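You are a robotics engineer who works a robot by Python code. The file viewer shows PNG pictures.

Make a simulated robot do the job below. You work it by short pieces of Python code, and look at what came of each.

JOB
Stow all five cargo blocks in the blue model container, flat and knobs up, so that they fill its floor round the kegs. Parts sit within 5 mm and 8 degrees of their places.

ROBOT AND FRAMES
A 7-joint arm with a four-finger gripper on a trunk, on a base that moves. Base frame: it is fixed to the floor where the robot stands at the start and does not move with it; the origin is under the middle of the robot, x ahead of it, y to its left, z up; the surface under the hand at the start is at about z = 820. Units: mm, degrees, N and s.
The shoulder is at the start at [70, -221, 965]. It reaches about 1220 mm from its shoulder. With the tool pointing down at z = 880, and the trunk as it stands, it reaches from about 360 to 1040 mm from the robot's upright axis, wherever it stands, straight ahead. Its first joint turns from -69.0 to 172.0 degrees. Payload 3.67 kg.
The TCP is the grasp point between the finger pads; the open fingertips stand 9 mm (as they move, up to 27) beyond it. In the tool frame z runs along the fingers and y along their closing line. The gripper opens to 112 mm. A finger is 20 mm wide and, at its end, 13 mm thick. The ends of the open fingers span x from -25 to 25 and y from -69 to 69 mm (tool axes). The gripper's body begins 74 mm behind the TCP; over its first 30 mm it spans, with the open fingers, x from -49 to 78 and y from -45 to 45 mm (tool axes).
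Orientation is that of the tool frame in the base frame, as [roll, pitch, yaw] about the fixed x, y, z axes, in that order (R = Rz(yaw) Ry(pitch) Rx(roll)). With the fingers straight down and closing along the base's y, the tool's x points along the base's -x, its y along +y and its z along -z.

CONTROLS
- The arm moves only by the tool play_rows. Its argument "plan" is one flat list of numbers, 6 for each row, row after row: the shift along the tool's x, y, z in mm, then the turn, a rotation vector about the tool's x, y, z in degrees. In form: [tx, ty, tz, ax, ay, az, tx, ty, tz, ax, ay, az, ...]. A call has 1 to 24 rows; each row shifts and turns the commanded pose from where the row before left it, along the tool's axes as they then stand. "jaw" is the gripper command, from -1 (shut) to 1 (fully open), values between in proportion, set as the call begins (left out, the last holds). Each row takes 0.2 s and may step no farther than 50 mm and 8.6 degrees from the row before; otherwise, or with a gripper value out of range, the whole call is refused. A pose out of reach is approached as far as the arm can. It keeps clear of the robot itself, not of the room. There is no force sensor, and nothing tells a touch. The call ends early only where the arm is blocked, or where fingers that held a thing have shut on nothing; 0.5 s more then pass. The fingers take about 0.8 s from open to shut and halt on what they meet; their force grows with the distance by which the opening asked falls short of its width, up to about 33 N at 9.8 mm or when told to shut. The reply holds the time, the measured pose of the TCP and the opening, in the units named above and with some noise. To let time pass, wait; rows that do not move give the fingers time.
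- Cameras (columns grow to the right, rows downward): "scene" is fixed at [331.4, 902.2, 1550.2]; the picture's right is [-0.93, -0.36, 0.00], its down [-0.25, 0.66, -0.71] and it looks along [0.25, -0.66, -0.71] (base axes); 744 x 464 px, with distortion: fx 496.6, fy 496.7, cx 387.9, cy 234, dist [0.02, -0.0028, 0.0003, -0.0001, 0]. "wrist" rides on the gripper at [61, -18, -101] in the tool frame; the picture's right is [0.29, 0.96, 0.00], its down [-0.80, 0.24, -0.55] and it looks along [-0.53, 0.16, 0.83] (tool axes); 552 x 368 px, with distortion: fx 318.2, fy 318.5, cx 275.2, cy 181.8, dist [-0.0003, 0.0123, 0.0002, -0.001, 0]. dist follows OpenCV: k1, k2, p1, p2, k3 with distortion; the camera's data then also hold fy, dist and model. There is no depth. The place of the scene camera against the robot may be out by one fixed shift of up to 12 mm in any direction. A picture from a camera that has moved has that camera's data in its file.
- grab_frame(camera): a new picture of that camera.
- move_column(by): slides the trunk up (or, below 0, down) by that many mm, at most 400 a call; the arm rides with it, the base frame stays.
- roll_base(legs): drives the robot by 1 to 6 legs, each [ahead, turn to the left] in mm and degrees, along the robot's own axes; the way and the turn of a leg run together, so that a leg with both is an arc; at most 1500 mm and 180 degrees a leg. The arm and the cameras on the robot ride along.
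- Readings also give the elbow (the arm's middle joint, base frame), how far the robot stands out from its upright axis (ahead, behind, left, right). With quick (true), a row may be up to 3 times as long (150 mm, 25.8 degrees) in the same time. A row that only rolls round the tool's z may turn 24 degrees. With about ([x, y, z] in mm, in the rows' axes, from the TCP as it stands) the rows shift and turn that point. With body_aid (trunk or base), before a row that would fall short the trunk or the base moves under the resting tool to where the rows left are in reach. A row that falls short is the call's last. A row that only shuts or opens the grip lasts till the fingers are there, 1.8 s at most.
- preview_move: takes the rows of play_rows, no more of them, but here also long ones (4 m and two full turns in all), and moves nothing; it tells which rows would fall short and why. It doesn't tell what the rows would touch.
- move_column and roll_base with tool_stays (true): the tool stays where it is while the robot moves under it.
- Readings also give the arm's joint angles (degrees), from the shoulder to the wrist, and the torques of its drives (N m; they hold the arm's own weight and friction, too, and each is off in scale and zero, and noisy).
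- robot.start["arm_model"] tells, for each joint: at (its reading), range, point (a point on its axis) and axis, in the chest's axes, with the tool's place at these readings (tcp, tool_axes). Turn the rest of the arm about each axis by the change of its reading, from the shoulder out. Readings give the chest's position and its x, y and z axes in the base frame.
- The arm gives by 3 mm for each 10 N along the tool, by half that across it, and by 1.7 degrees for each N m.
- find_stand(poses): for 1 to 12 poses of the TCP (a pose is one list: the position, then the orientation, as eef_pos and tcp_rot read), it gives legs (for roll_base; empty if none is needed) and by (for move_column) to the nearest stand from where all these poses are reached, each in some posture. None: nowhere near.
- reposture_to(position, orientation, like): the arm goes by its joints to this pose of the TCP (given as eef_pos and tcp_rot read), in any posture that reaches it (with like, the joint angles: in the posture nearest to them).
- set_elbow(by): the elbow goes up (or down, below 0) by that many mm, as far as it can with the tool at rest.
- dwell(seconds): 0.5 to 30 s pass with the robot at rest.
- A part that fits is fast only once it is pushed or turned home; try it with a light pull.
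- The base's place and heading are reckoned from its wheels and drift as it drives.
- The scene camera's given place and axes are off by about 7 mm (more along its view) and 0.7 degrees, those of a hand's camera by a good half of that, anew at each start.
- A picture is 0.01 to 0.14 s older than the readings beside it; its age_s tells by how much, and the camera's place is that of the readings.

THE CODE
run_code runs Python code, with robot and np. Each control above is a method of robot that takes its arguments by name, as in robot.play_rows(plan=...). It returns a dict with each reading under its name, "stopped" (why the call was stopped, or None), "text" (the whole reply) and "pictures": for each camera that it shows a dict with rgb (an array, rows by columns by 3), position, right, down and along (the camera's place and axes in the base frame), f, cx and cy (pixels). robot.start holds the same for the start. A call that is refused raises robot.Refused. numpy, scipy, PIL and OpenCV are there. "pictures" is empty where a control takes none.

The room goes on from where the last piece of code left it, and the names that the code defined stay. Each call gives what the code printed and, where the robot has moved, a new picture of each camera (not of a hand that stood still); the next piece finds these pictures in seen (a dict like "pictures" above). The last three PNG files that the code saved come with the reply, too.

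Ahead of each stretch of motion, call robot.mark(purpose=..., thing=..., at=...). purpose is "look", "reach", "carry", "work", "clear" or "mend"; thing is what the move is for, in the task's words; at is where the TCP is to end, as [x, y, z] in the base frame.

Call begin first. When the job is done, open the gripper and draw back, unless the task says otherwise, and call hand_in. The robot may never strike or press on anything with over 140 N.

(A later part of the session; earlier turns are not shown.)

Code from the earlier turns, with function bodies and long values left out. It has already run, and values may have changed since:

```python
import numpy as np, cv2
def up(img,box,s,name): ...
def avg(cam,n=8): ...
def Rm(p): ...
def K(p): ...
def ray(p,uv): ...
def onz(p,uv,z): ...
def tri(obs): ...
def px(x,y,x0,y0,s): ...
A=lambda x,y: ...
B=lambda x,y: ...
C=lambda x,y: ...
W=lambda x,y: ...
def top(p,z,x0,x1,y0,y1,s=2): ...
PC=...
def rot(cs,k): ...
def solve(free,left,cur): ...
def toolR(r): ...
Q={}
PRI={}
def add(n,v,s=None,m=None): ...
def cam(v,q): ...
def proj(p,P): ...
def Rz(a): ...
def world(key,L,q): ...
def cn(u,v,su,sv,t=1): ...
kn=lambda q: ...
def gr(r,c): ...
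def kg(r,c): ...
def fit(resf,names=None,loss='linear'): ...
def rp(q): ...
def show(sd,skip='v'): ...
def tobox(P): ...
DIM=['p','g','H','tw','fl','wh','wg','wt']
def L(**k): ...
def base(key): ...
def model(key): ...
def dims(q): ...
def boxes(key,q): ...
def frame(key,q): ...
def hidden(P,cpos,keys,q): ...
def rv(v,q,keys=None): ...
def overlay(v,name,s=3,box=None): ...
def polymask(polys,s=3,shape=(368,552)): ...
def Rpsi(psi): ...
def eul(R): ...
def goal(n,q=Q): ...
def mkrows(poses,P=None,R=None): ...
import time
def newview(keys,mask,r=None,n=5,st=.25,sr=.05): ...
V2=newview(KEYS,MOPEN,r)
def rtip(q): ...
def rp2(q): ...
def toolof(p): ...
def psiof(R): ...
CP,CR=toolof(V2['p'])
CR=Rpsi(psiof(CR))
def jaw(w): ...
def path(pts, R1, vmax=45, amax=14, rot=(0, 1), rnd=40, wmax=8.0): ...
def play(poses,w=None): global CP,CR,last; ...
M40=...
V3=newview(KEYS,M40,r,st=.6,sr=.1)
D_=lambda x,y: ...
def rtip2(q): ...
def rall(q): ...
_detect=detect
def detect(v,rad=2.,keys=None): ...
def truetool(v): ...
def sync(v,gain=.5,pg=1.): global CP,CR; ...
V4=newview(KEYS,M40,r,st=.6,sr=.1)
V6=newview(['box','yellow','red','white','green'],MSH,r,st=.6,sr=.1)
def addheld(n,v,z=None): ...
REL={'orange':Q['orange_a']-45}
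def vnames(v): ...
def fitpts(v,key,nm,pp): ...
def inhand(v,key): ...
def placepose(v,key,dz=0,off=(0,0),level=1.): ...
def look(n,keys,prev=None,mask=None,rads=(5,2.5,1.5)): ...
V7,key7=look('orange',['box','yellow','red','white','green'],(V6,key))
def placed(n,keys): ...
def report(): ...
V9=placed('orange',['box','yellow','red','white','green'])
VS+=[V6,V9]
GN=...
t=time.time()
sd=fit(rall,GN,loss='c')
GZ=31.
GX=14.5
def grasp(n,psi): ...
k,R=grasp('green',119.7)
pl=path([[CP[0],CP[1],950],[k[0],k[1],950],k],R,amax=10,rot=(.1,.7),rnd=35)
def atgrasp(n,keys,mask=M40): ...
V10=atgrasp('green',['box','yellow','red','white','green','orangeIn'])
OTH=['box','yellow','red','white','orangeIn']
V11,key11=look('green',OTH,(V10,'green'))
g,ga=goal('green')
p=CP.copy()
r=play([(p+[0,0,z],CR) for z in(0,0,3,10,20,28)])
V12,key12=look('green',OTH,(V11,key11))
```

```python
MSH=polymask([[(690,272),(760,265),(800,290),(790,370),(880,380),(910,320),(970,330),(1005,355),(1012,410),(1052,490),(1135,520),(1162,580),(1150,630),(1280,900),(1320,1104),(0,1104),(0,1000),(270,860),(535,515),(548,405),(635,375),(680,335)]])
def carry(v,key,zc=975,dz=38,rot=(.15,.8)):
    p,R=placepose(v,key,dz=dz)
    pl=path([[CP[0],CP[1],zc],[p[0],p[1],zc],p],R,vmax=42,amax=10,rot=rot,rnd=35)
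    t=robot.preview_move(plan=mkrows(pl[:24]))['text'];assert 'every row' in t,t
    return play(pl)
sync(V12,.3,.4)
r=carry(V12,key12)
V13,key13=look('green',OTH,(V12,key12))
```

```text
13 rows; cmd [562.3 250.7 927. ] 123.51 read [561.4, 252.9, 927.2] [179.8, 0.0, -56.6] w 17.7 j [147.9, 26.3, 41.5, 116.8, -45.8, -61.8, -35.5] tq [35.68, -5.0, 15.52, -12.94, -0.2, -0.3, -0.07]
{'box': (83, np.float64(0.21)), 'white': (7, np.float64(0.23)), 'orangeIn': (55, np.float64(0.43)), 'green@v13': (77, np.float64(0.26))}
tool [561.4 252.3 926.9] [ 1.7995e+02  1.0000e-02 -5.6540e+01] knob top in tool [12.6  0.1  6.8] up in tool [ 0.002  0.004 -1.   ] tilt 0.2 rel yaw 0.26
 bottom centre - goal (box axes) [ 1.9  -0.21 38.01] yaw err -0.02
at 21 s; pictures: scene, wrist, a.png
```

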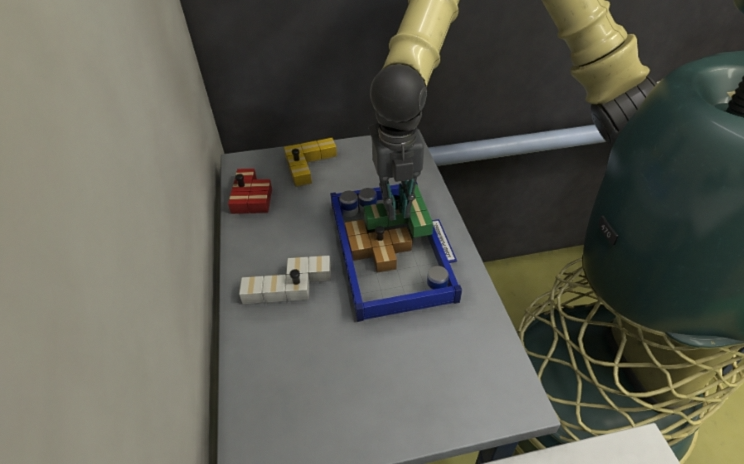

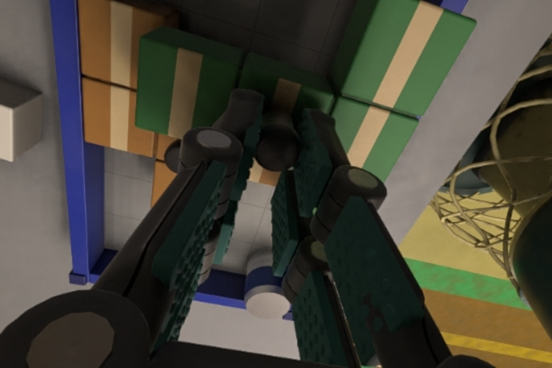

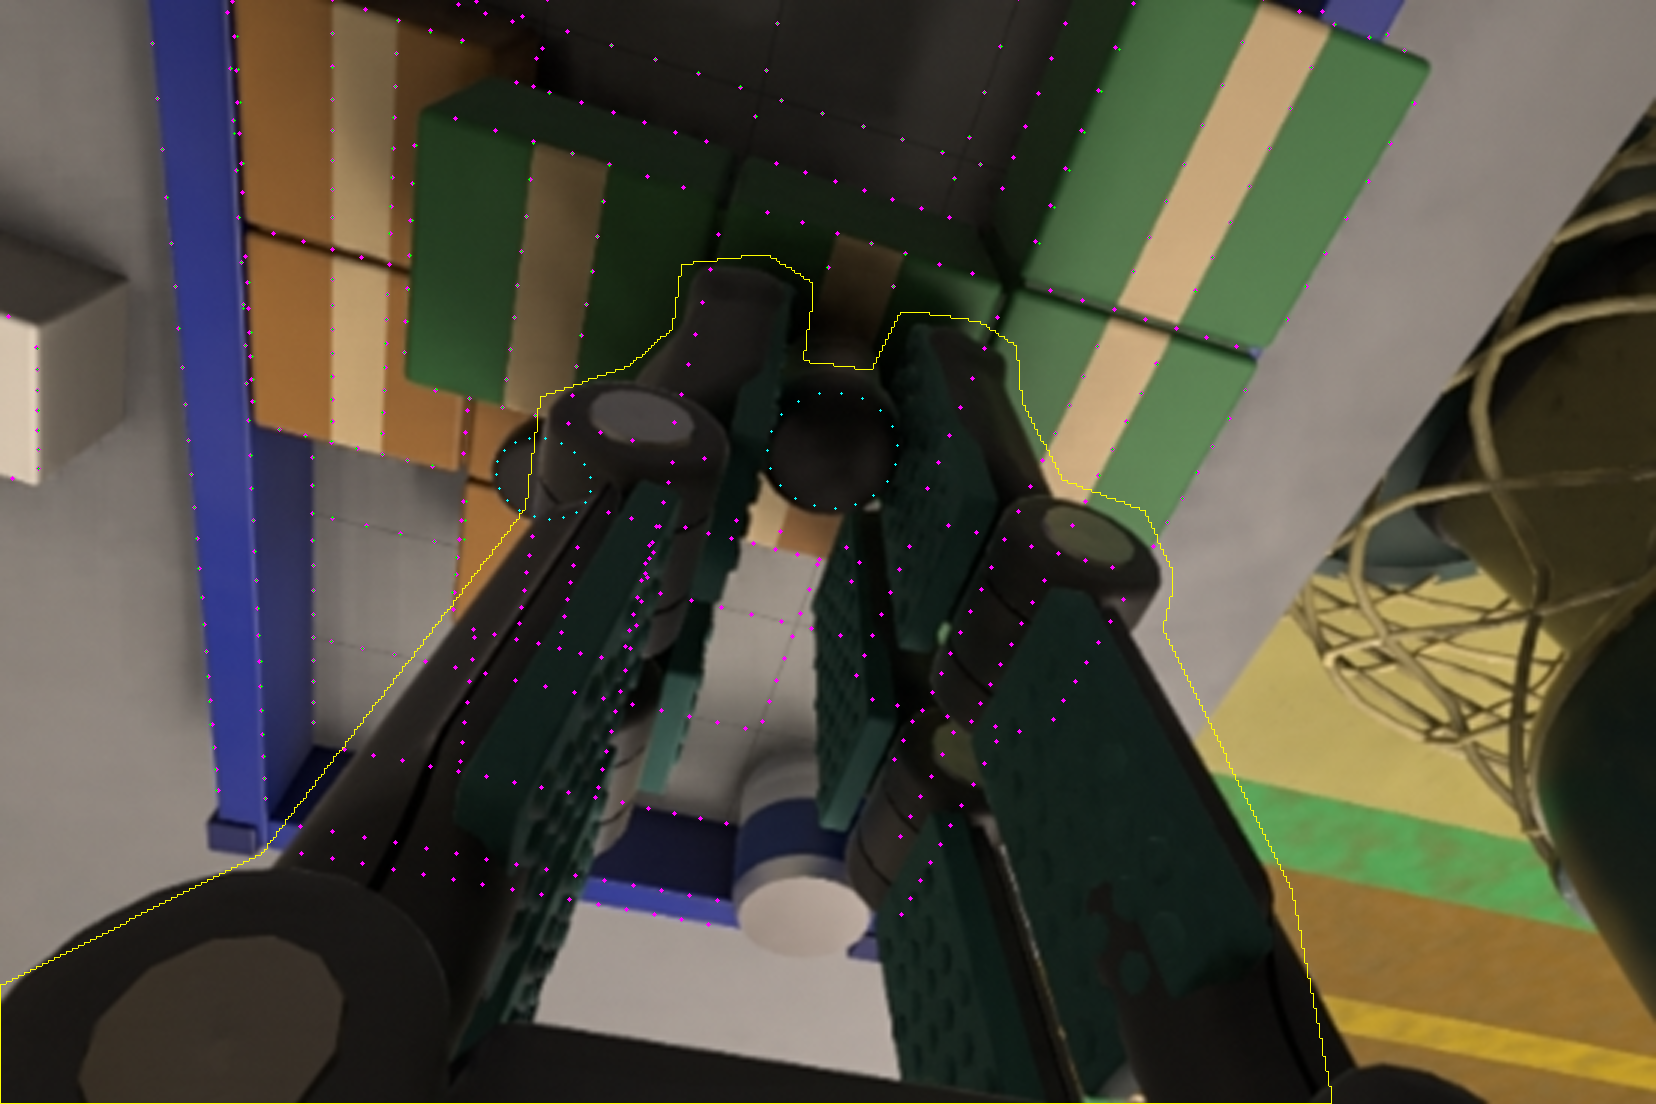

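```python
def err(key):
    g,ga=goal(base(key));return (frame(key,Q)[0]-g)@Rz(Q['box_a']),Q[key+'_a']-ga
def insert(n,v,key,oth,off=(0,0),tol=.8):
    e,ea=err(key)
    if np.abs(e[:2]-off).max()>tol or abs(ea)>.35:
        sync(v,1.,1.);p,R=placepose(v,key,dz=32,off=off)
        play([(np.r_[p[:2],(p[2]+CP[2])/2],R),(p,R)]);v,key=look(n,oth,(v,key));e,ea=err(key)
        if np.abs(e[:2]-off).max()>1. or abs(ea)>.4: print('NOT ALIGNED');return v,key
    sync(v,1.,1.);p,R=placepose(v,key,dz=0.,off=np.array(off)+.3*(e[:2]-off));h=CP[2]-p[2]
    play([(p+[0,0,h*f],R) for f in(.92,.8,.64,.44,.24,.09,0)]);return look(n,oth,(v,key))
V14,key14=insert('green',V13,key13,OTH,off=(.2,.1))
```

```text
2 rows; cmd [562.1 250.9 920.9] 123.49 read [562.5, 251.3, 921.2] [179.8, 0.0, -56.5] w 17.7 j [147.7, 26.3, 41.1, 117.1, -46.2, -61.2, -35.4] tq [34.87, -5.8, 13.61, -12.55, -0.2, 0.0, -0.02]
{'box': (73, np.float64(0.22)), 'orangeIn': (57, np.float64(0.49)), 'green@v14': (77, np.float64(0.29)), 'white': (7, np.float64(0.53))}
tool [562.6 251.1 921.3] [179.95  -0.   -56.5 ] knob top in tool [12.6  0.1  6.9] up in tool [ 0.003  0.004 -1.   ] tilt 0.2 rel yaw 0.21
 bottom centre - goal (box axes) [ 0.28 -0.61 32.34] yaw err -0.03
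7 rows; cmd [562.3 251.  888.9] 123.53 read [561.3, 249.6, 888.5] [179.6, -0.4, -56.5] w 17.7 j [146.2, 25.2, 39.5, 118.4, -48.0, -58.0, -34.2] tq [35.78, -6.23, 14.09, -11.72, -0.14, -0.18, -0.11]
{'box': (73, np.float64(0.26)), 'orangeIn': (69, np.float64(0.61)), 'green@v15': (77, np.float64(0.21))}
tool [562.  250.1 889.5] [179.82  -0.41 -56.5 ] knob top in tool [12.5 -0.4  6.8] up in tool [ 0.01  -0.009 -1.   ] tilt 0.7 rel yaw 0.17
 bottom centre - goal (box axes) [-0.2   0.8   0.66] yaw err -0.08
at 24 s; pictures: scene, wrist, a.png
```

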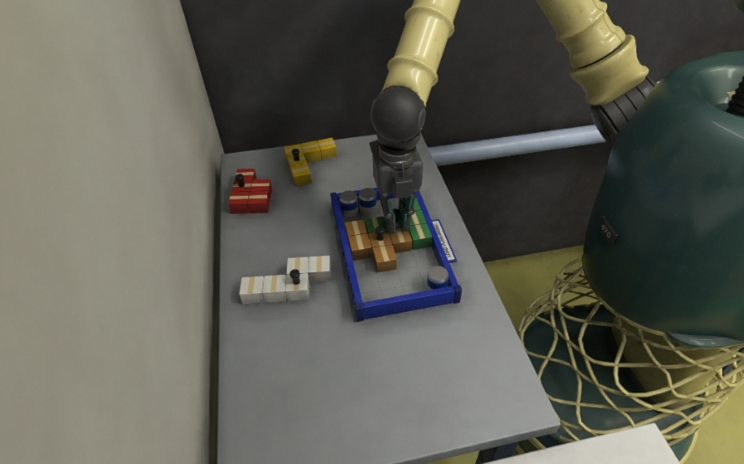

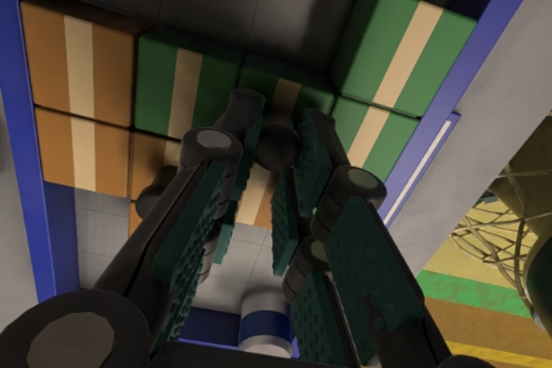

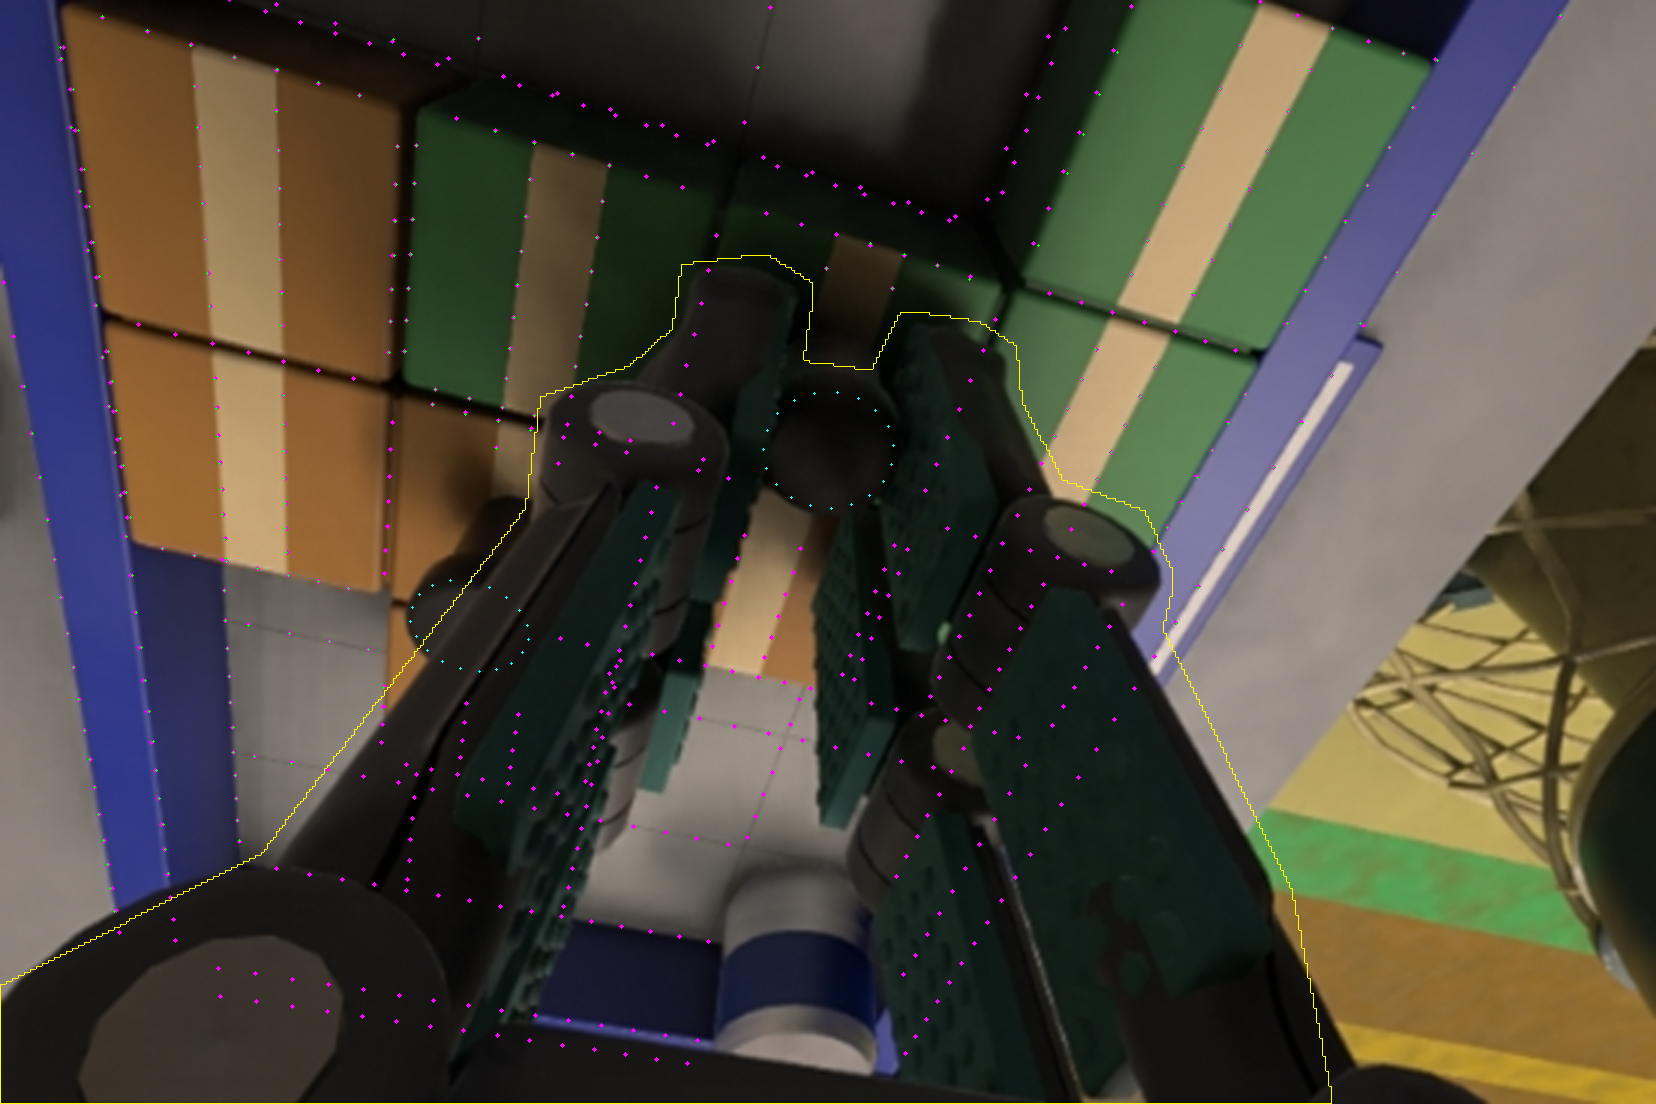

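```python
M26=MSH|M40
def placed(n,keys,mask=M26):
    g,ga=goal(n);key=n+'In'
    for s,x in zip('xya',(g[0],g[1],ga)):add(f'{key}_{s}',x,10)
    v=newview(keys+[key],mask,last,n=3,st=.9,sr=.12)
    for rad in(6,3,1.5):
        detect(v,rad);fit(lambda q:rv(v,q),[f'{key}_{s}' for s in'xya']+vnames(v),loss='c')
    report();overlay(v,'b.png');return v
robot.mark(purpose='clear',thing='green cargo block',at=[round(CP[0]),round(CP[1]),925])
r=play([(CP,CR)],w=26)
V16=placed('green',OTH)
def goto(n,psi,gx,zc=950,w=40):
    global GX
    GX=gx;k,R=grasp(n,psi)
    pl=path([[CP[0],CP[1],zc],[k[0],k[1],zc],k],R,amax=10,rot=(.13,.8),rnd=35)
    t=robot.preview_move(plan=mkrows(pl[:24]))['text'];assert 'every row' in t,t
    robot.mark(purpose='reach',thing=n+' cargo block',at=k.round().tolist())
    return play(pl)
```

```text
1 rows; cmd [562.3 251.  888.9] 123.53 read [561.6, 249.3, 888.3] [179.6, -0.4, -56.4] w 25.8 j [146.2, 25.2, 39.5, 118.4, -48.1, -58.0, -34.2] tq [34.84, -5.9, 13.63, -12.24, -0.08, -0.21, -0.09]
orange off (row,col) [0.37 0.13] yaw 0.1
green off (row,col) [-0.36  0.02] yaw 0.11
at 24 s; pictures: scene, wrist, b.png
```

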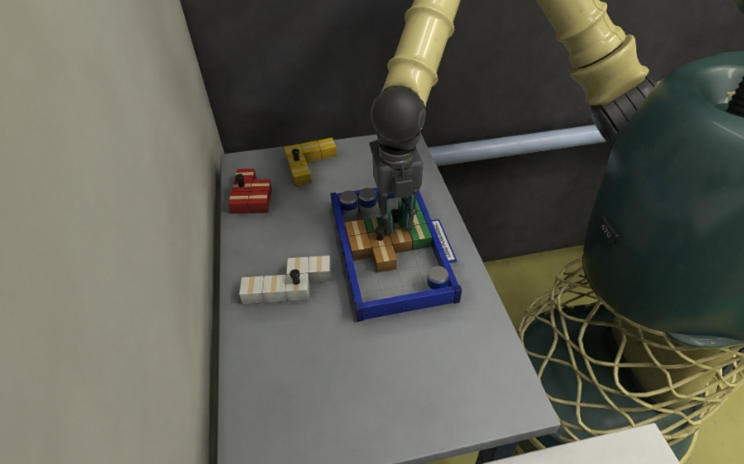

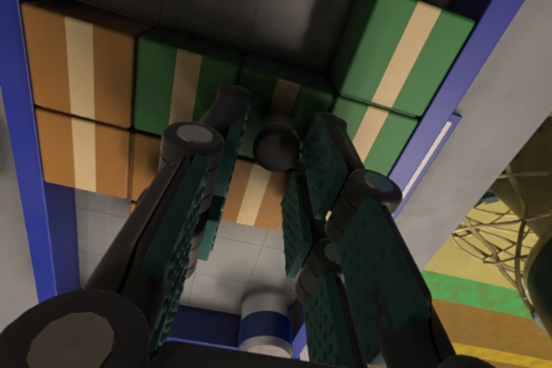

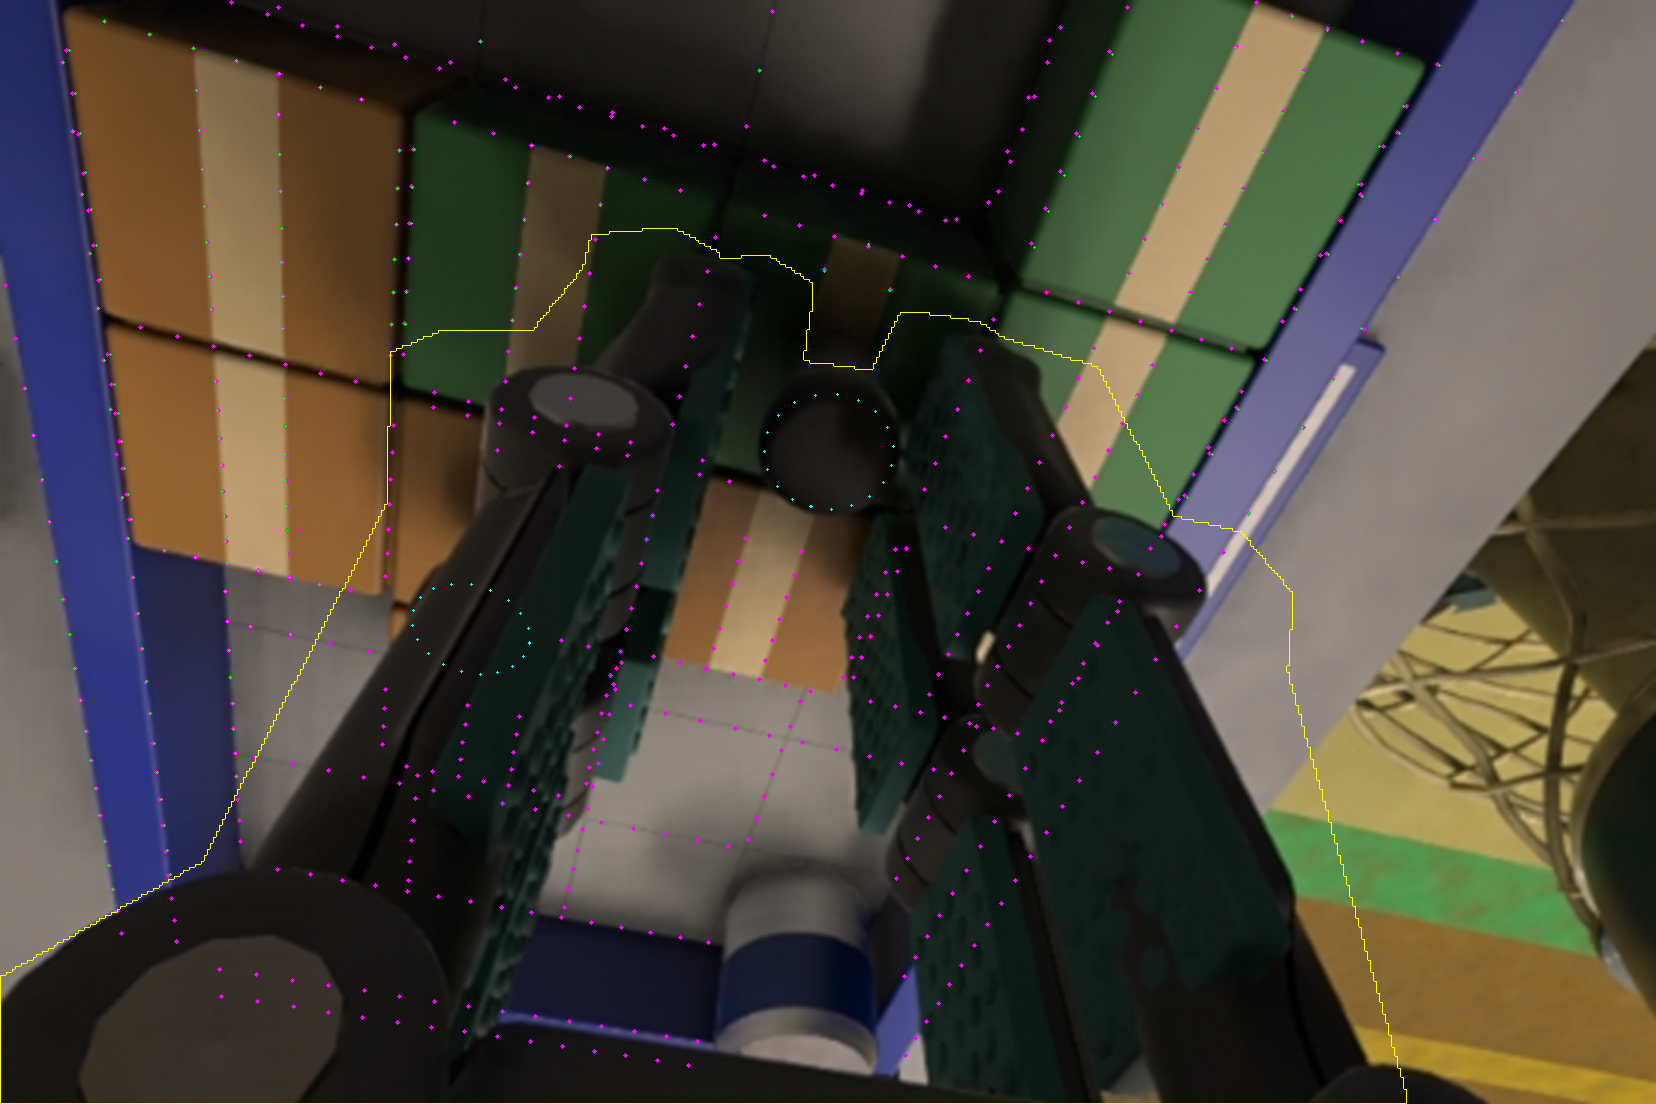

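```python
def goto(n,psi,gx,keys,zc=950,hov=32,mask=M26):
    global GX
    GX=gx;k,R=grasp(n,psi)
    pl=path([[CP[0],CP[1],zc],[k[0],k[1],zc],k+[0,0,hov]],R,amax=11,rot=(.15,.92),rnd=35)
    t=robot.preview_move(plan=mkrows(pl[:23]+[(k,R)]))['text'];assert 'every row' in t,t
    robot.mark(purpose='reach',thing=n+' cargo block',at=k.round().tolist())
    play(pl);return atgrasp(n,keys,mask),k,R
V17,k,R=goto('white',72,-14,['box','yellow','red','white','orangeIn','greenIn'])
```

```text
12 rows; cmd [678.6 429.5 913. ] 72.0 read [679.6, 431.9, 911.2] [180.0, -0.7, -107.5] w 25.8 j [136.6, 6.1, 34.8, 84.8, -30.7, -63.7, -1.7] tq [46.97, 3.87, 11.18, -15.25, -0.22, -0.08, -0.08]
tool [678.7 430.7 912.7] [ 179.92   -0.57 -107.57] knob top in tool [-13.2  -0.4  38. ] 0.3104219079063474
at 27 s; pictures: scene, wrist, a.png
```

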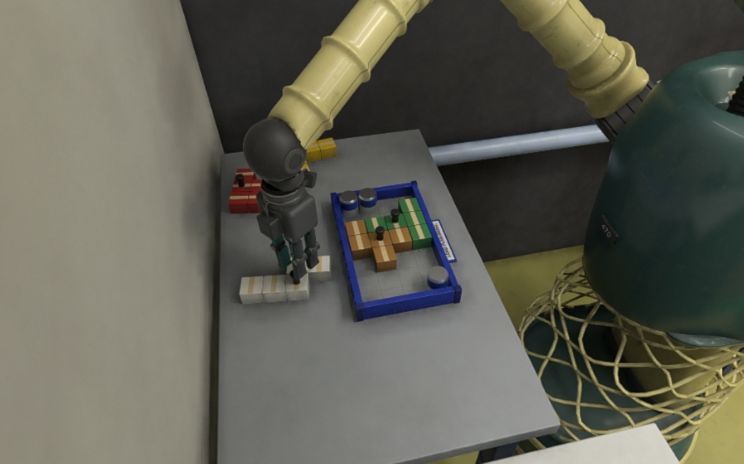

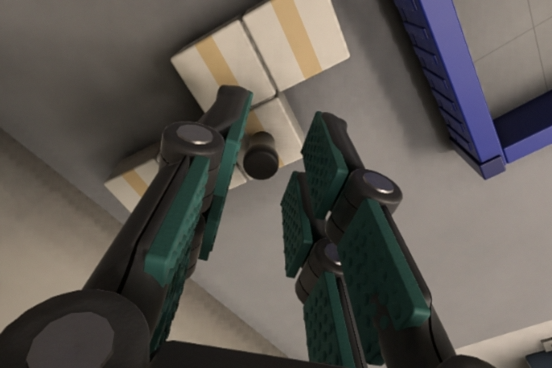

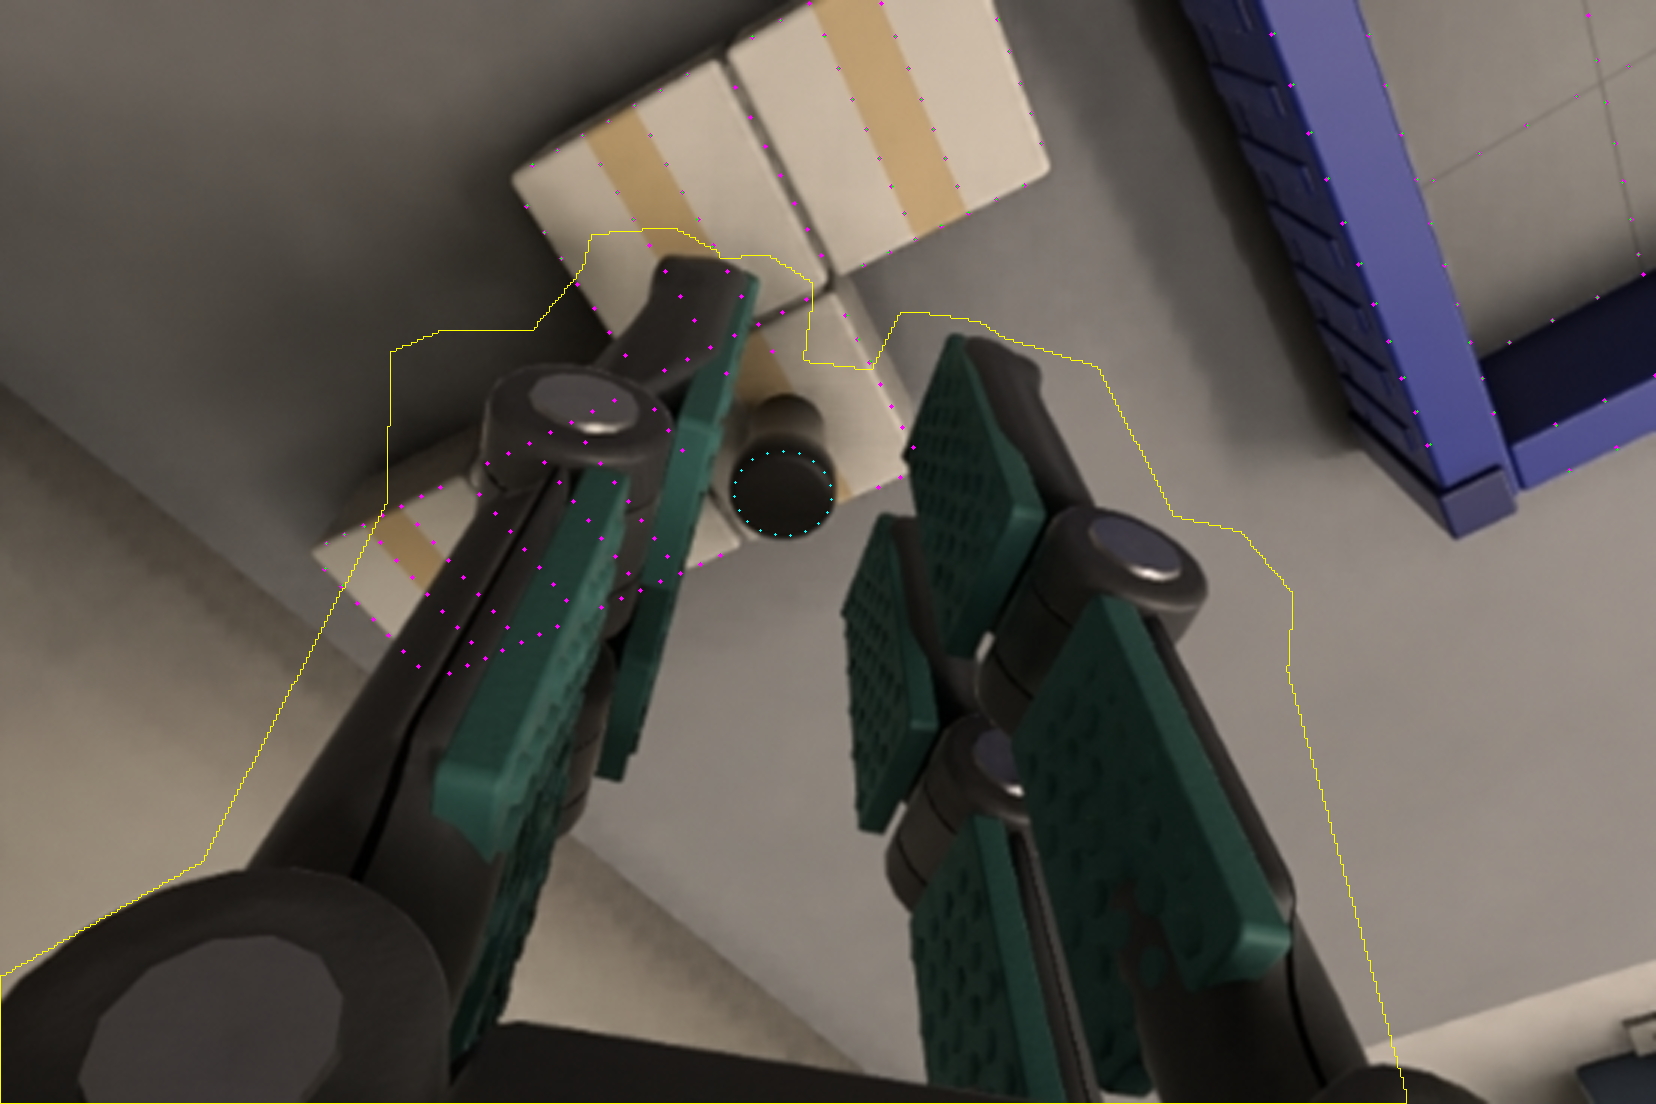

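```python
def pick(n,v,k,R,oth):
    sync(v,1.,1.);play(path([k],R,amax=8))
    v1=atgrasp(n,oth+[n],M26);a,b=truetool(v1);e=(world(n,kn(Q),Q)[0]-a)@b
    assert abs(e[0]-GX)<4 and abs(e[1])<2.5 and 4<e[2]<10,e
    sync(v1,1.,1.);play([(CP,CR)],w=0)
    g,ga=goal(n);robot.mark(purpose='carry',thing=n+' cargo block',at=(g+[0,0,60]-Rpsi(ga-REL[n])@[GX,0,0]).round().tolist())
    p=CP.copy();play([(p+[0,0,z],CR) for z in(0,0,3,10,20,28)])
    v2,key=look(n,oth,(v1,n));a,b=truetool(v2);e2=(world(key,kn(Q),Q)[0]-a)@b
    return v2,key,abs(e2[2]-e[2])<1.5 and np.hypot(Q[key+'_rx'],Q[key+'_ry'])<2
OTH=['box','yellow','red','orangeIn','greenIn']
v,key,ok=pick('white',V17,k,R,OTH);print(ok)
if ok:
    sync(v,.3,.4);carry(v,key);v,key=look('white',OTH,(v,key))
```

```text
3 rows; cmd [678.6 429.5 881. ] 72.0 read [679.4, 428.6, 879.5] [-179.9, 0.0, -108.1] w 25.8 j [135.6, 5.9, 33.7, 86.6, -31.3, -59.9, -0.8] tq [47.63, 4.13, 11.08, -14.41, -0.23, 0.04, -0.13]
tool [678.7 428.6 881.9] [-179.98    0.22 -108.1 ] knob top in tool [-14.8   0.4   7.4] 0.25543748095372076
1 rows; cmd [678.7 428.6 881.9] 71.9 read [679.7, 428.5, 879.3] [-180.0, 0.0, -108.1] w 17.3 j [135.5, 5.9, 33.7, 86.6, -31.3, -60.0, -0.8] tq [47.17, 4.57, 10.56, -15.16, -0.06, -0.06, -0.11]
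6 rows; cmd [678.7 428.6 909.9] 71.9 read [679.9, 428.8, 908.2] [-179.9, 0.0, -108.1] w 17.3 j [136.8, 6.5, 34.7, 85.7, -31.0, -62.5, -1.0] tq [47.32, 3.55, 11.65, -15.72, -0.12, -0.19, 0.03]
{'box': (37, np.float64(0.38)), 'white@v19': (71, np.float64(0.28))}
tool [678.8 428.2 909.5] [ 1.7993e+02 -1.0000e-02 -1.0813e+02] knob top in tool [-14.5  -0.2   6.8] up in tool [ 0.004 -0.005 -1.   ] tilt 0.4 rel yaw 0.21
 bottom centre - goal (box axes) [ 144.59 -207.06   20.59] yaw err -7.68
True
12 rows; cmd [588.6 192.7 927. ] 79.55 read [589.1, 192.8, 924.4] [-179.5, -0.3, -100.6] w 17.3 j [156.8, 24.0, 27.8, 119.9, -39.2, -55.5, -2.9] tq [32.04, -8.26, 12.35, -13.58, -0.16, -0.29, -0.01]
{'box': (72, np.float64(0.86)), 'greenIn': (30, np.float64(0.51)), 'white@v20': (66, np.float64(0.25))}
tool [588.4 193.2 923.8] [-1.7970e+02 -1.4000e-01 -1.0079e+02] knob top in tool [-14.7  -0.2   6.9] up in tool [-0.    -0.001 -1.   ] tilt 0.3 rel yaw 0.06
 bottom centre - goal (box axes) [ 0.3  -0.31 34.83] yaw err -0.49
at 33 s; pictures: scene, wrist, a.png
```

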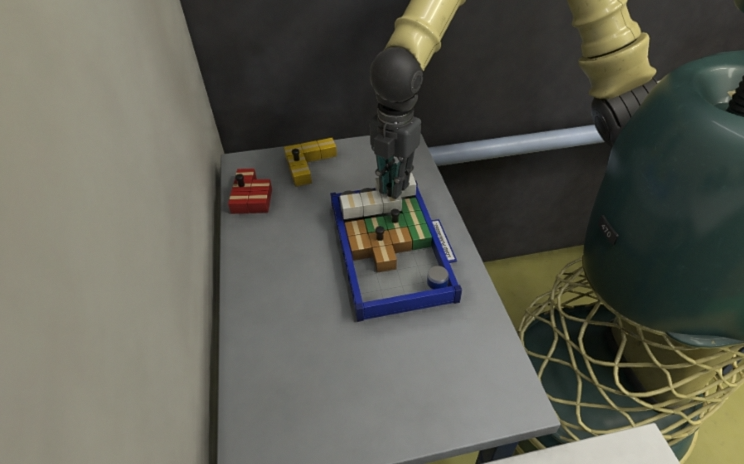

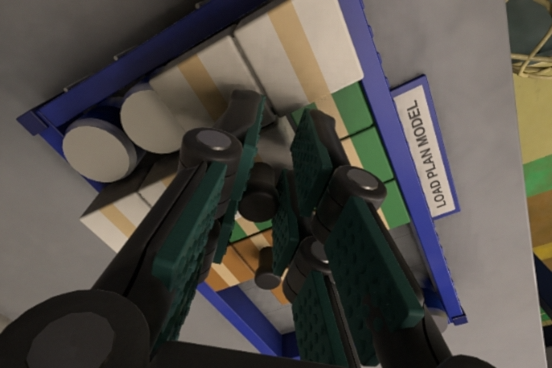

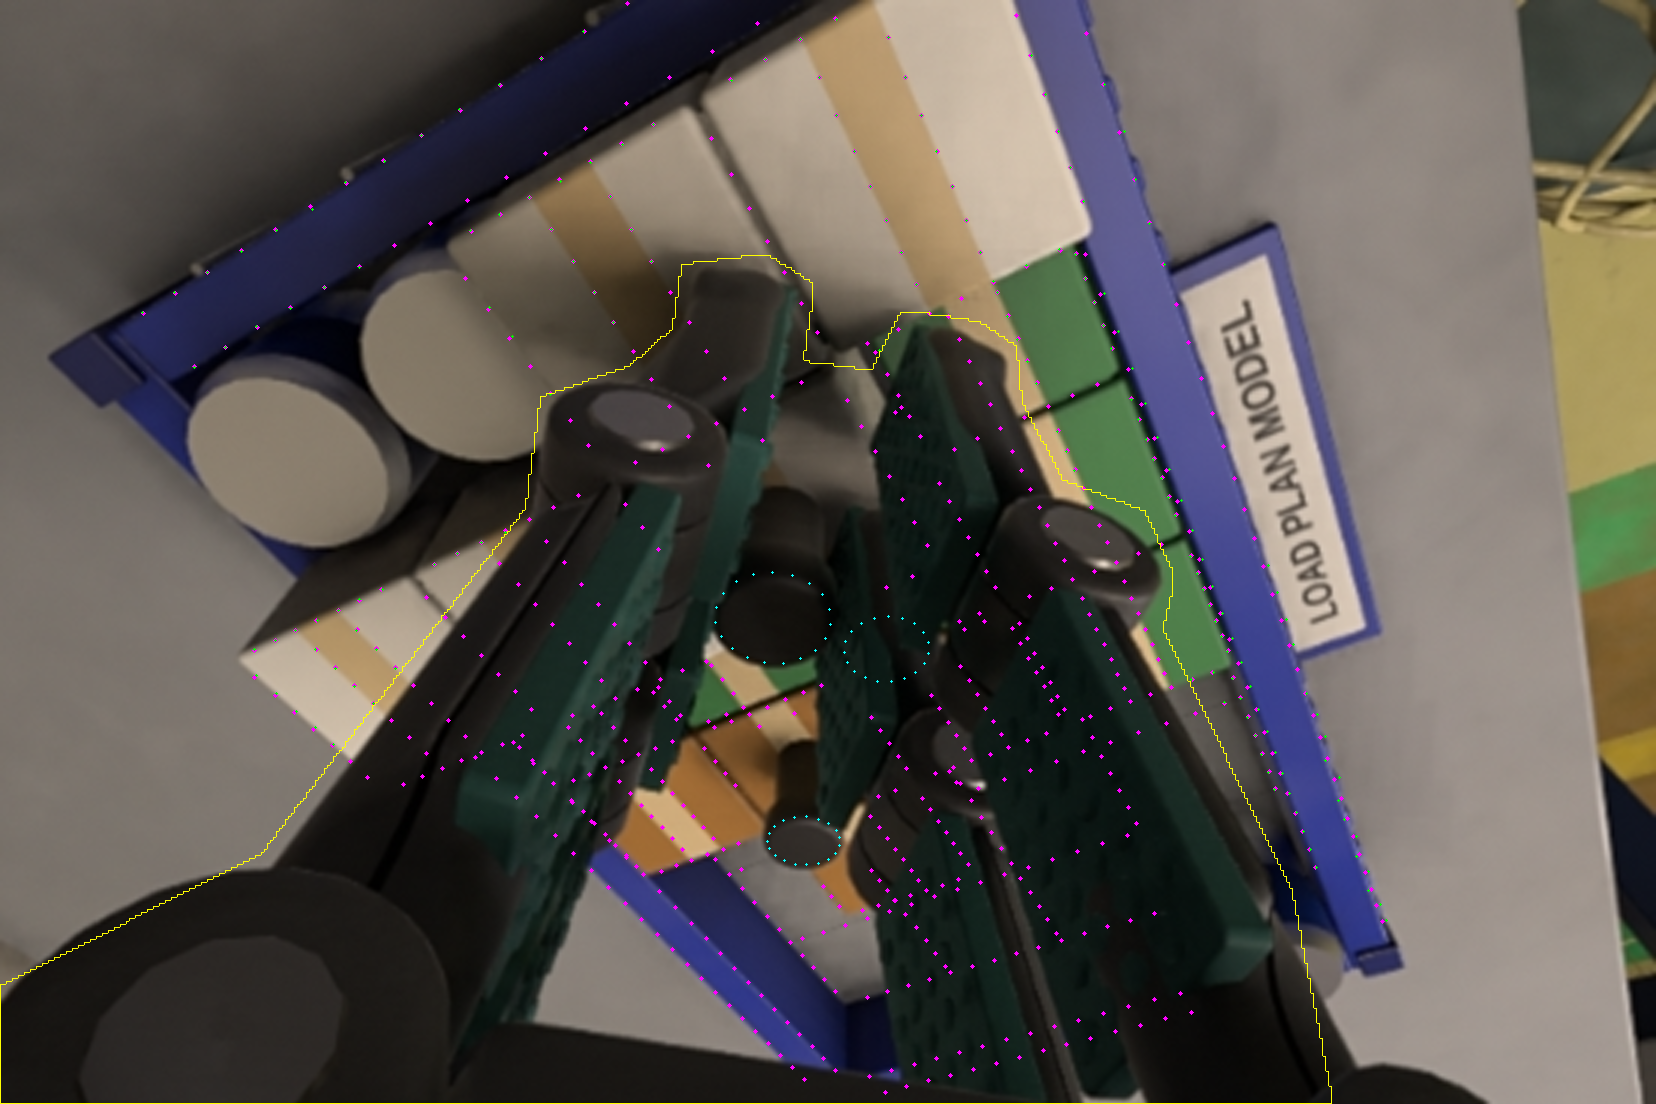

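```python
gap=np.zeros((368,552),np.uint8);cv2.fillPoly(gap,[(np.array([(722,680),(805,680),(808,825),(838,835),(838,890),(870,935),(885,1070),(560,1012),(610,875),(665,800),(700,730)])/3).round().astype(np.int32)],1)
MSH=MSH&(1-gap)
def detect(v,rad=2.,keys=None):
    _detect(v,rad,keys);c=cam(v,Q);cb=tobox(c['position'])[0]
    for k,o in v['obs'].items():
        Lc=o['M']@dims(Q);d=np.linalg.norm(world(k,Lc,Q)-c['position'],axis=1);keep=~((o['kd']=='seam')&(d<270))
        if k=='box':
            nrm=o['M'][:,:,DIM.index('wt')];keep&=~((o['kd']=='wout')&(((cb-Lc)*nrm).sum(1)>-.5*(cb[2]-Lc[:,2])))
        for kk in o:o[kk]=o[kk][keep]
import itertools
def sceneview(keys,tool=None,n=4):
    s={'id':'sc','k':'s','p':avg('scene',n),'keys':list(keys)};m=np.zeros((464,744),np.uint8);c=cam(s,Q)
    a,b=tool or (CP,CR)
    for bx in([(-27,27),(-30,30),(-15,27)],[(-27,27),(-45,45),(-74,-12)],[(-50,80),(-48,48),(-270,-74)]):
        P=np.array(list(itertools.product(*bx)))@b.T+a;cv2.fillConvexPoly(m,cv2.convexHull(proj(c,P).round().astype(np.int32)),1)
    w=a+b@[0,0,-221]
    for t in np.linspace(0,1,30):
        P=w+(np.array(last['elbow'])-w)*t;cv2.circle(m,tuple(proj(c,P)[0].round().astype(int).tolist()),int(60*497/((P-c['position'])@c['along'])),1,-1)
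    s['mask']=cv2.dilate(m,np.ones((3,3),np.uint8));return s
def refit(v,key,rads=(3,1.5)):
    nm=[f'{key}_{s}' for s in('x','y','z','a','rx','ry')]
    for rad in rads:
        detect(v,rad);fit(lambda q:rv(v,q),nm+vnames(v),loss='c')
    print('wrist only',*[np.round(x,2) for x in err(key)])
    s=sceneview(v['keys'],truetool(v))
    for rad in(1.5,1.2):
        detect(s,rad);sd=fit(lambda q:np.r_[rv(v,q),rv(s,q,[key])],nm+vnames(v),loss='c')
    print({k:(len(o['uv']),float(np.median(np.abs(rv(v,Q,[k]))).round(2))) for k,o in v['obs'].items() if len(o['uv'])},{k:(len(o['uv']),float(np.median(np.abs(rv(s,Q,[k]))).round(2))) for k,o in s['obs'].items() if len(o['uv'])})
    inhand(v,key);overlay(v,'a.png');overlay(s,'b.png',8,(320,165,475,330));return s
s=refit(v,key)
c=cam(v,Q);print('keg rim',tobox(onz(c,[W(188,430),W(255,377),W(390,495),W(320,547),W(240,520),W(345,415)],Q['zt']+Q['kegh'])).round(1))
```

```text
wrist only [ 0.21 -0.29 35.07] -0.45
{'box': (33, 0.9), 'greenIn': (30, 0.32), 'white@v20': (66, 0.27)} {'box': (139, 0.44), 'yellow': (199, 0.5), 'red': (172, 0.39), 'orangeIn': (186, 0.27), 'greenIn': (144, 0.36), 'white@v20': (77, 0.36)}
tool [588.5 193.1 924.2] [-1.7968e+02 -1.7000e-01 -1.0074e+02] knob top in tool [-14.9   0.2   7.5] up in tool [-0.007  0.013 -1.   ] tilt 1.2 rel yaw 0.01
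 bottom centre - goal (box axes) [-0.28 -0.5  34.62] yaw err -0.49
keg rim [[-133.   -70.8   49.3]
 [-134.9  -52.8   49.3]
 [-106.5  -48.5   49.3]
 [-103.8  -68.2   49.3]
 [-115.2  -77.    49.3]
 [-122.5  -44.3   49.3]]
at 33 s; pictures: a.png, b.png
```

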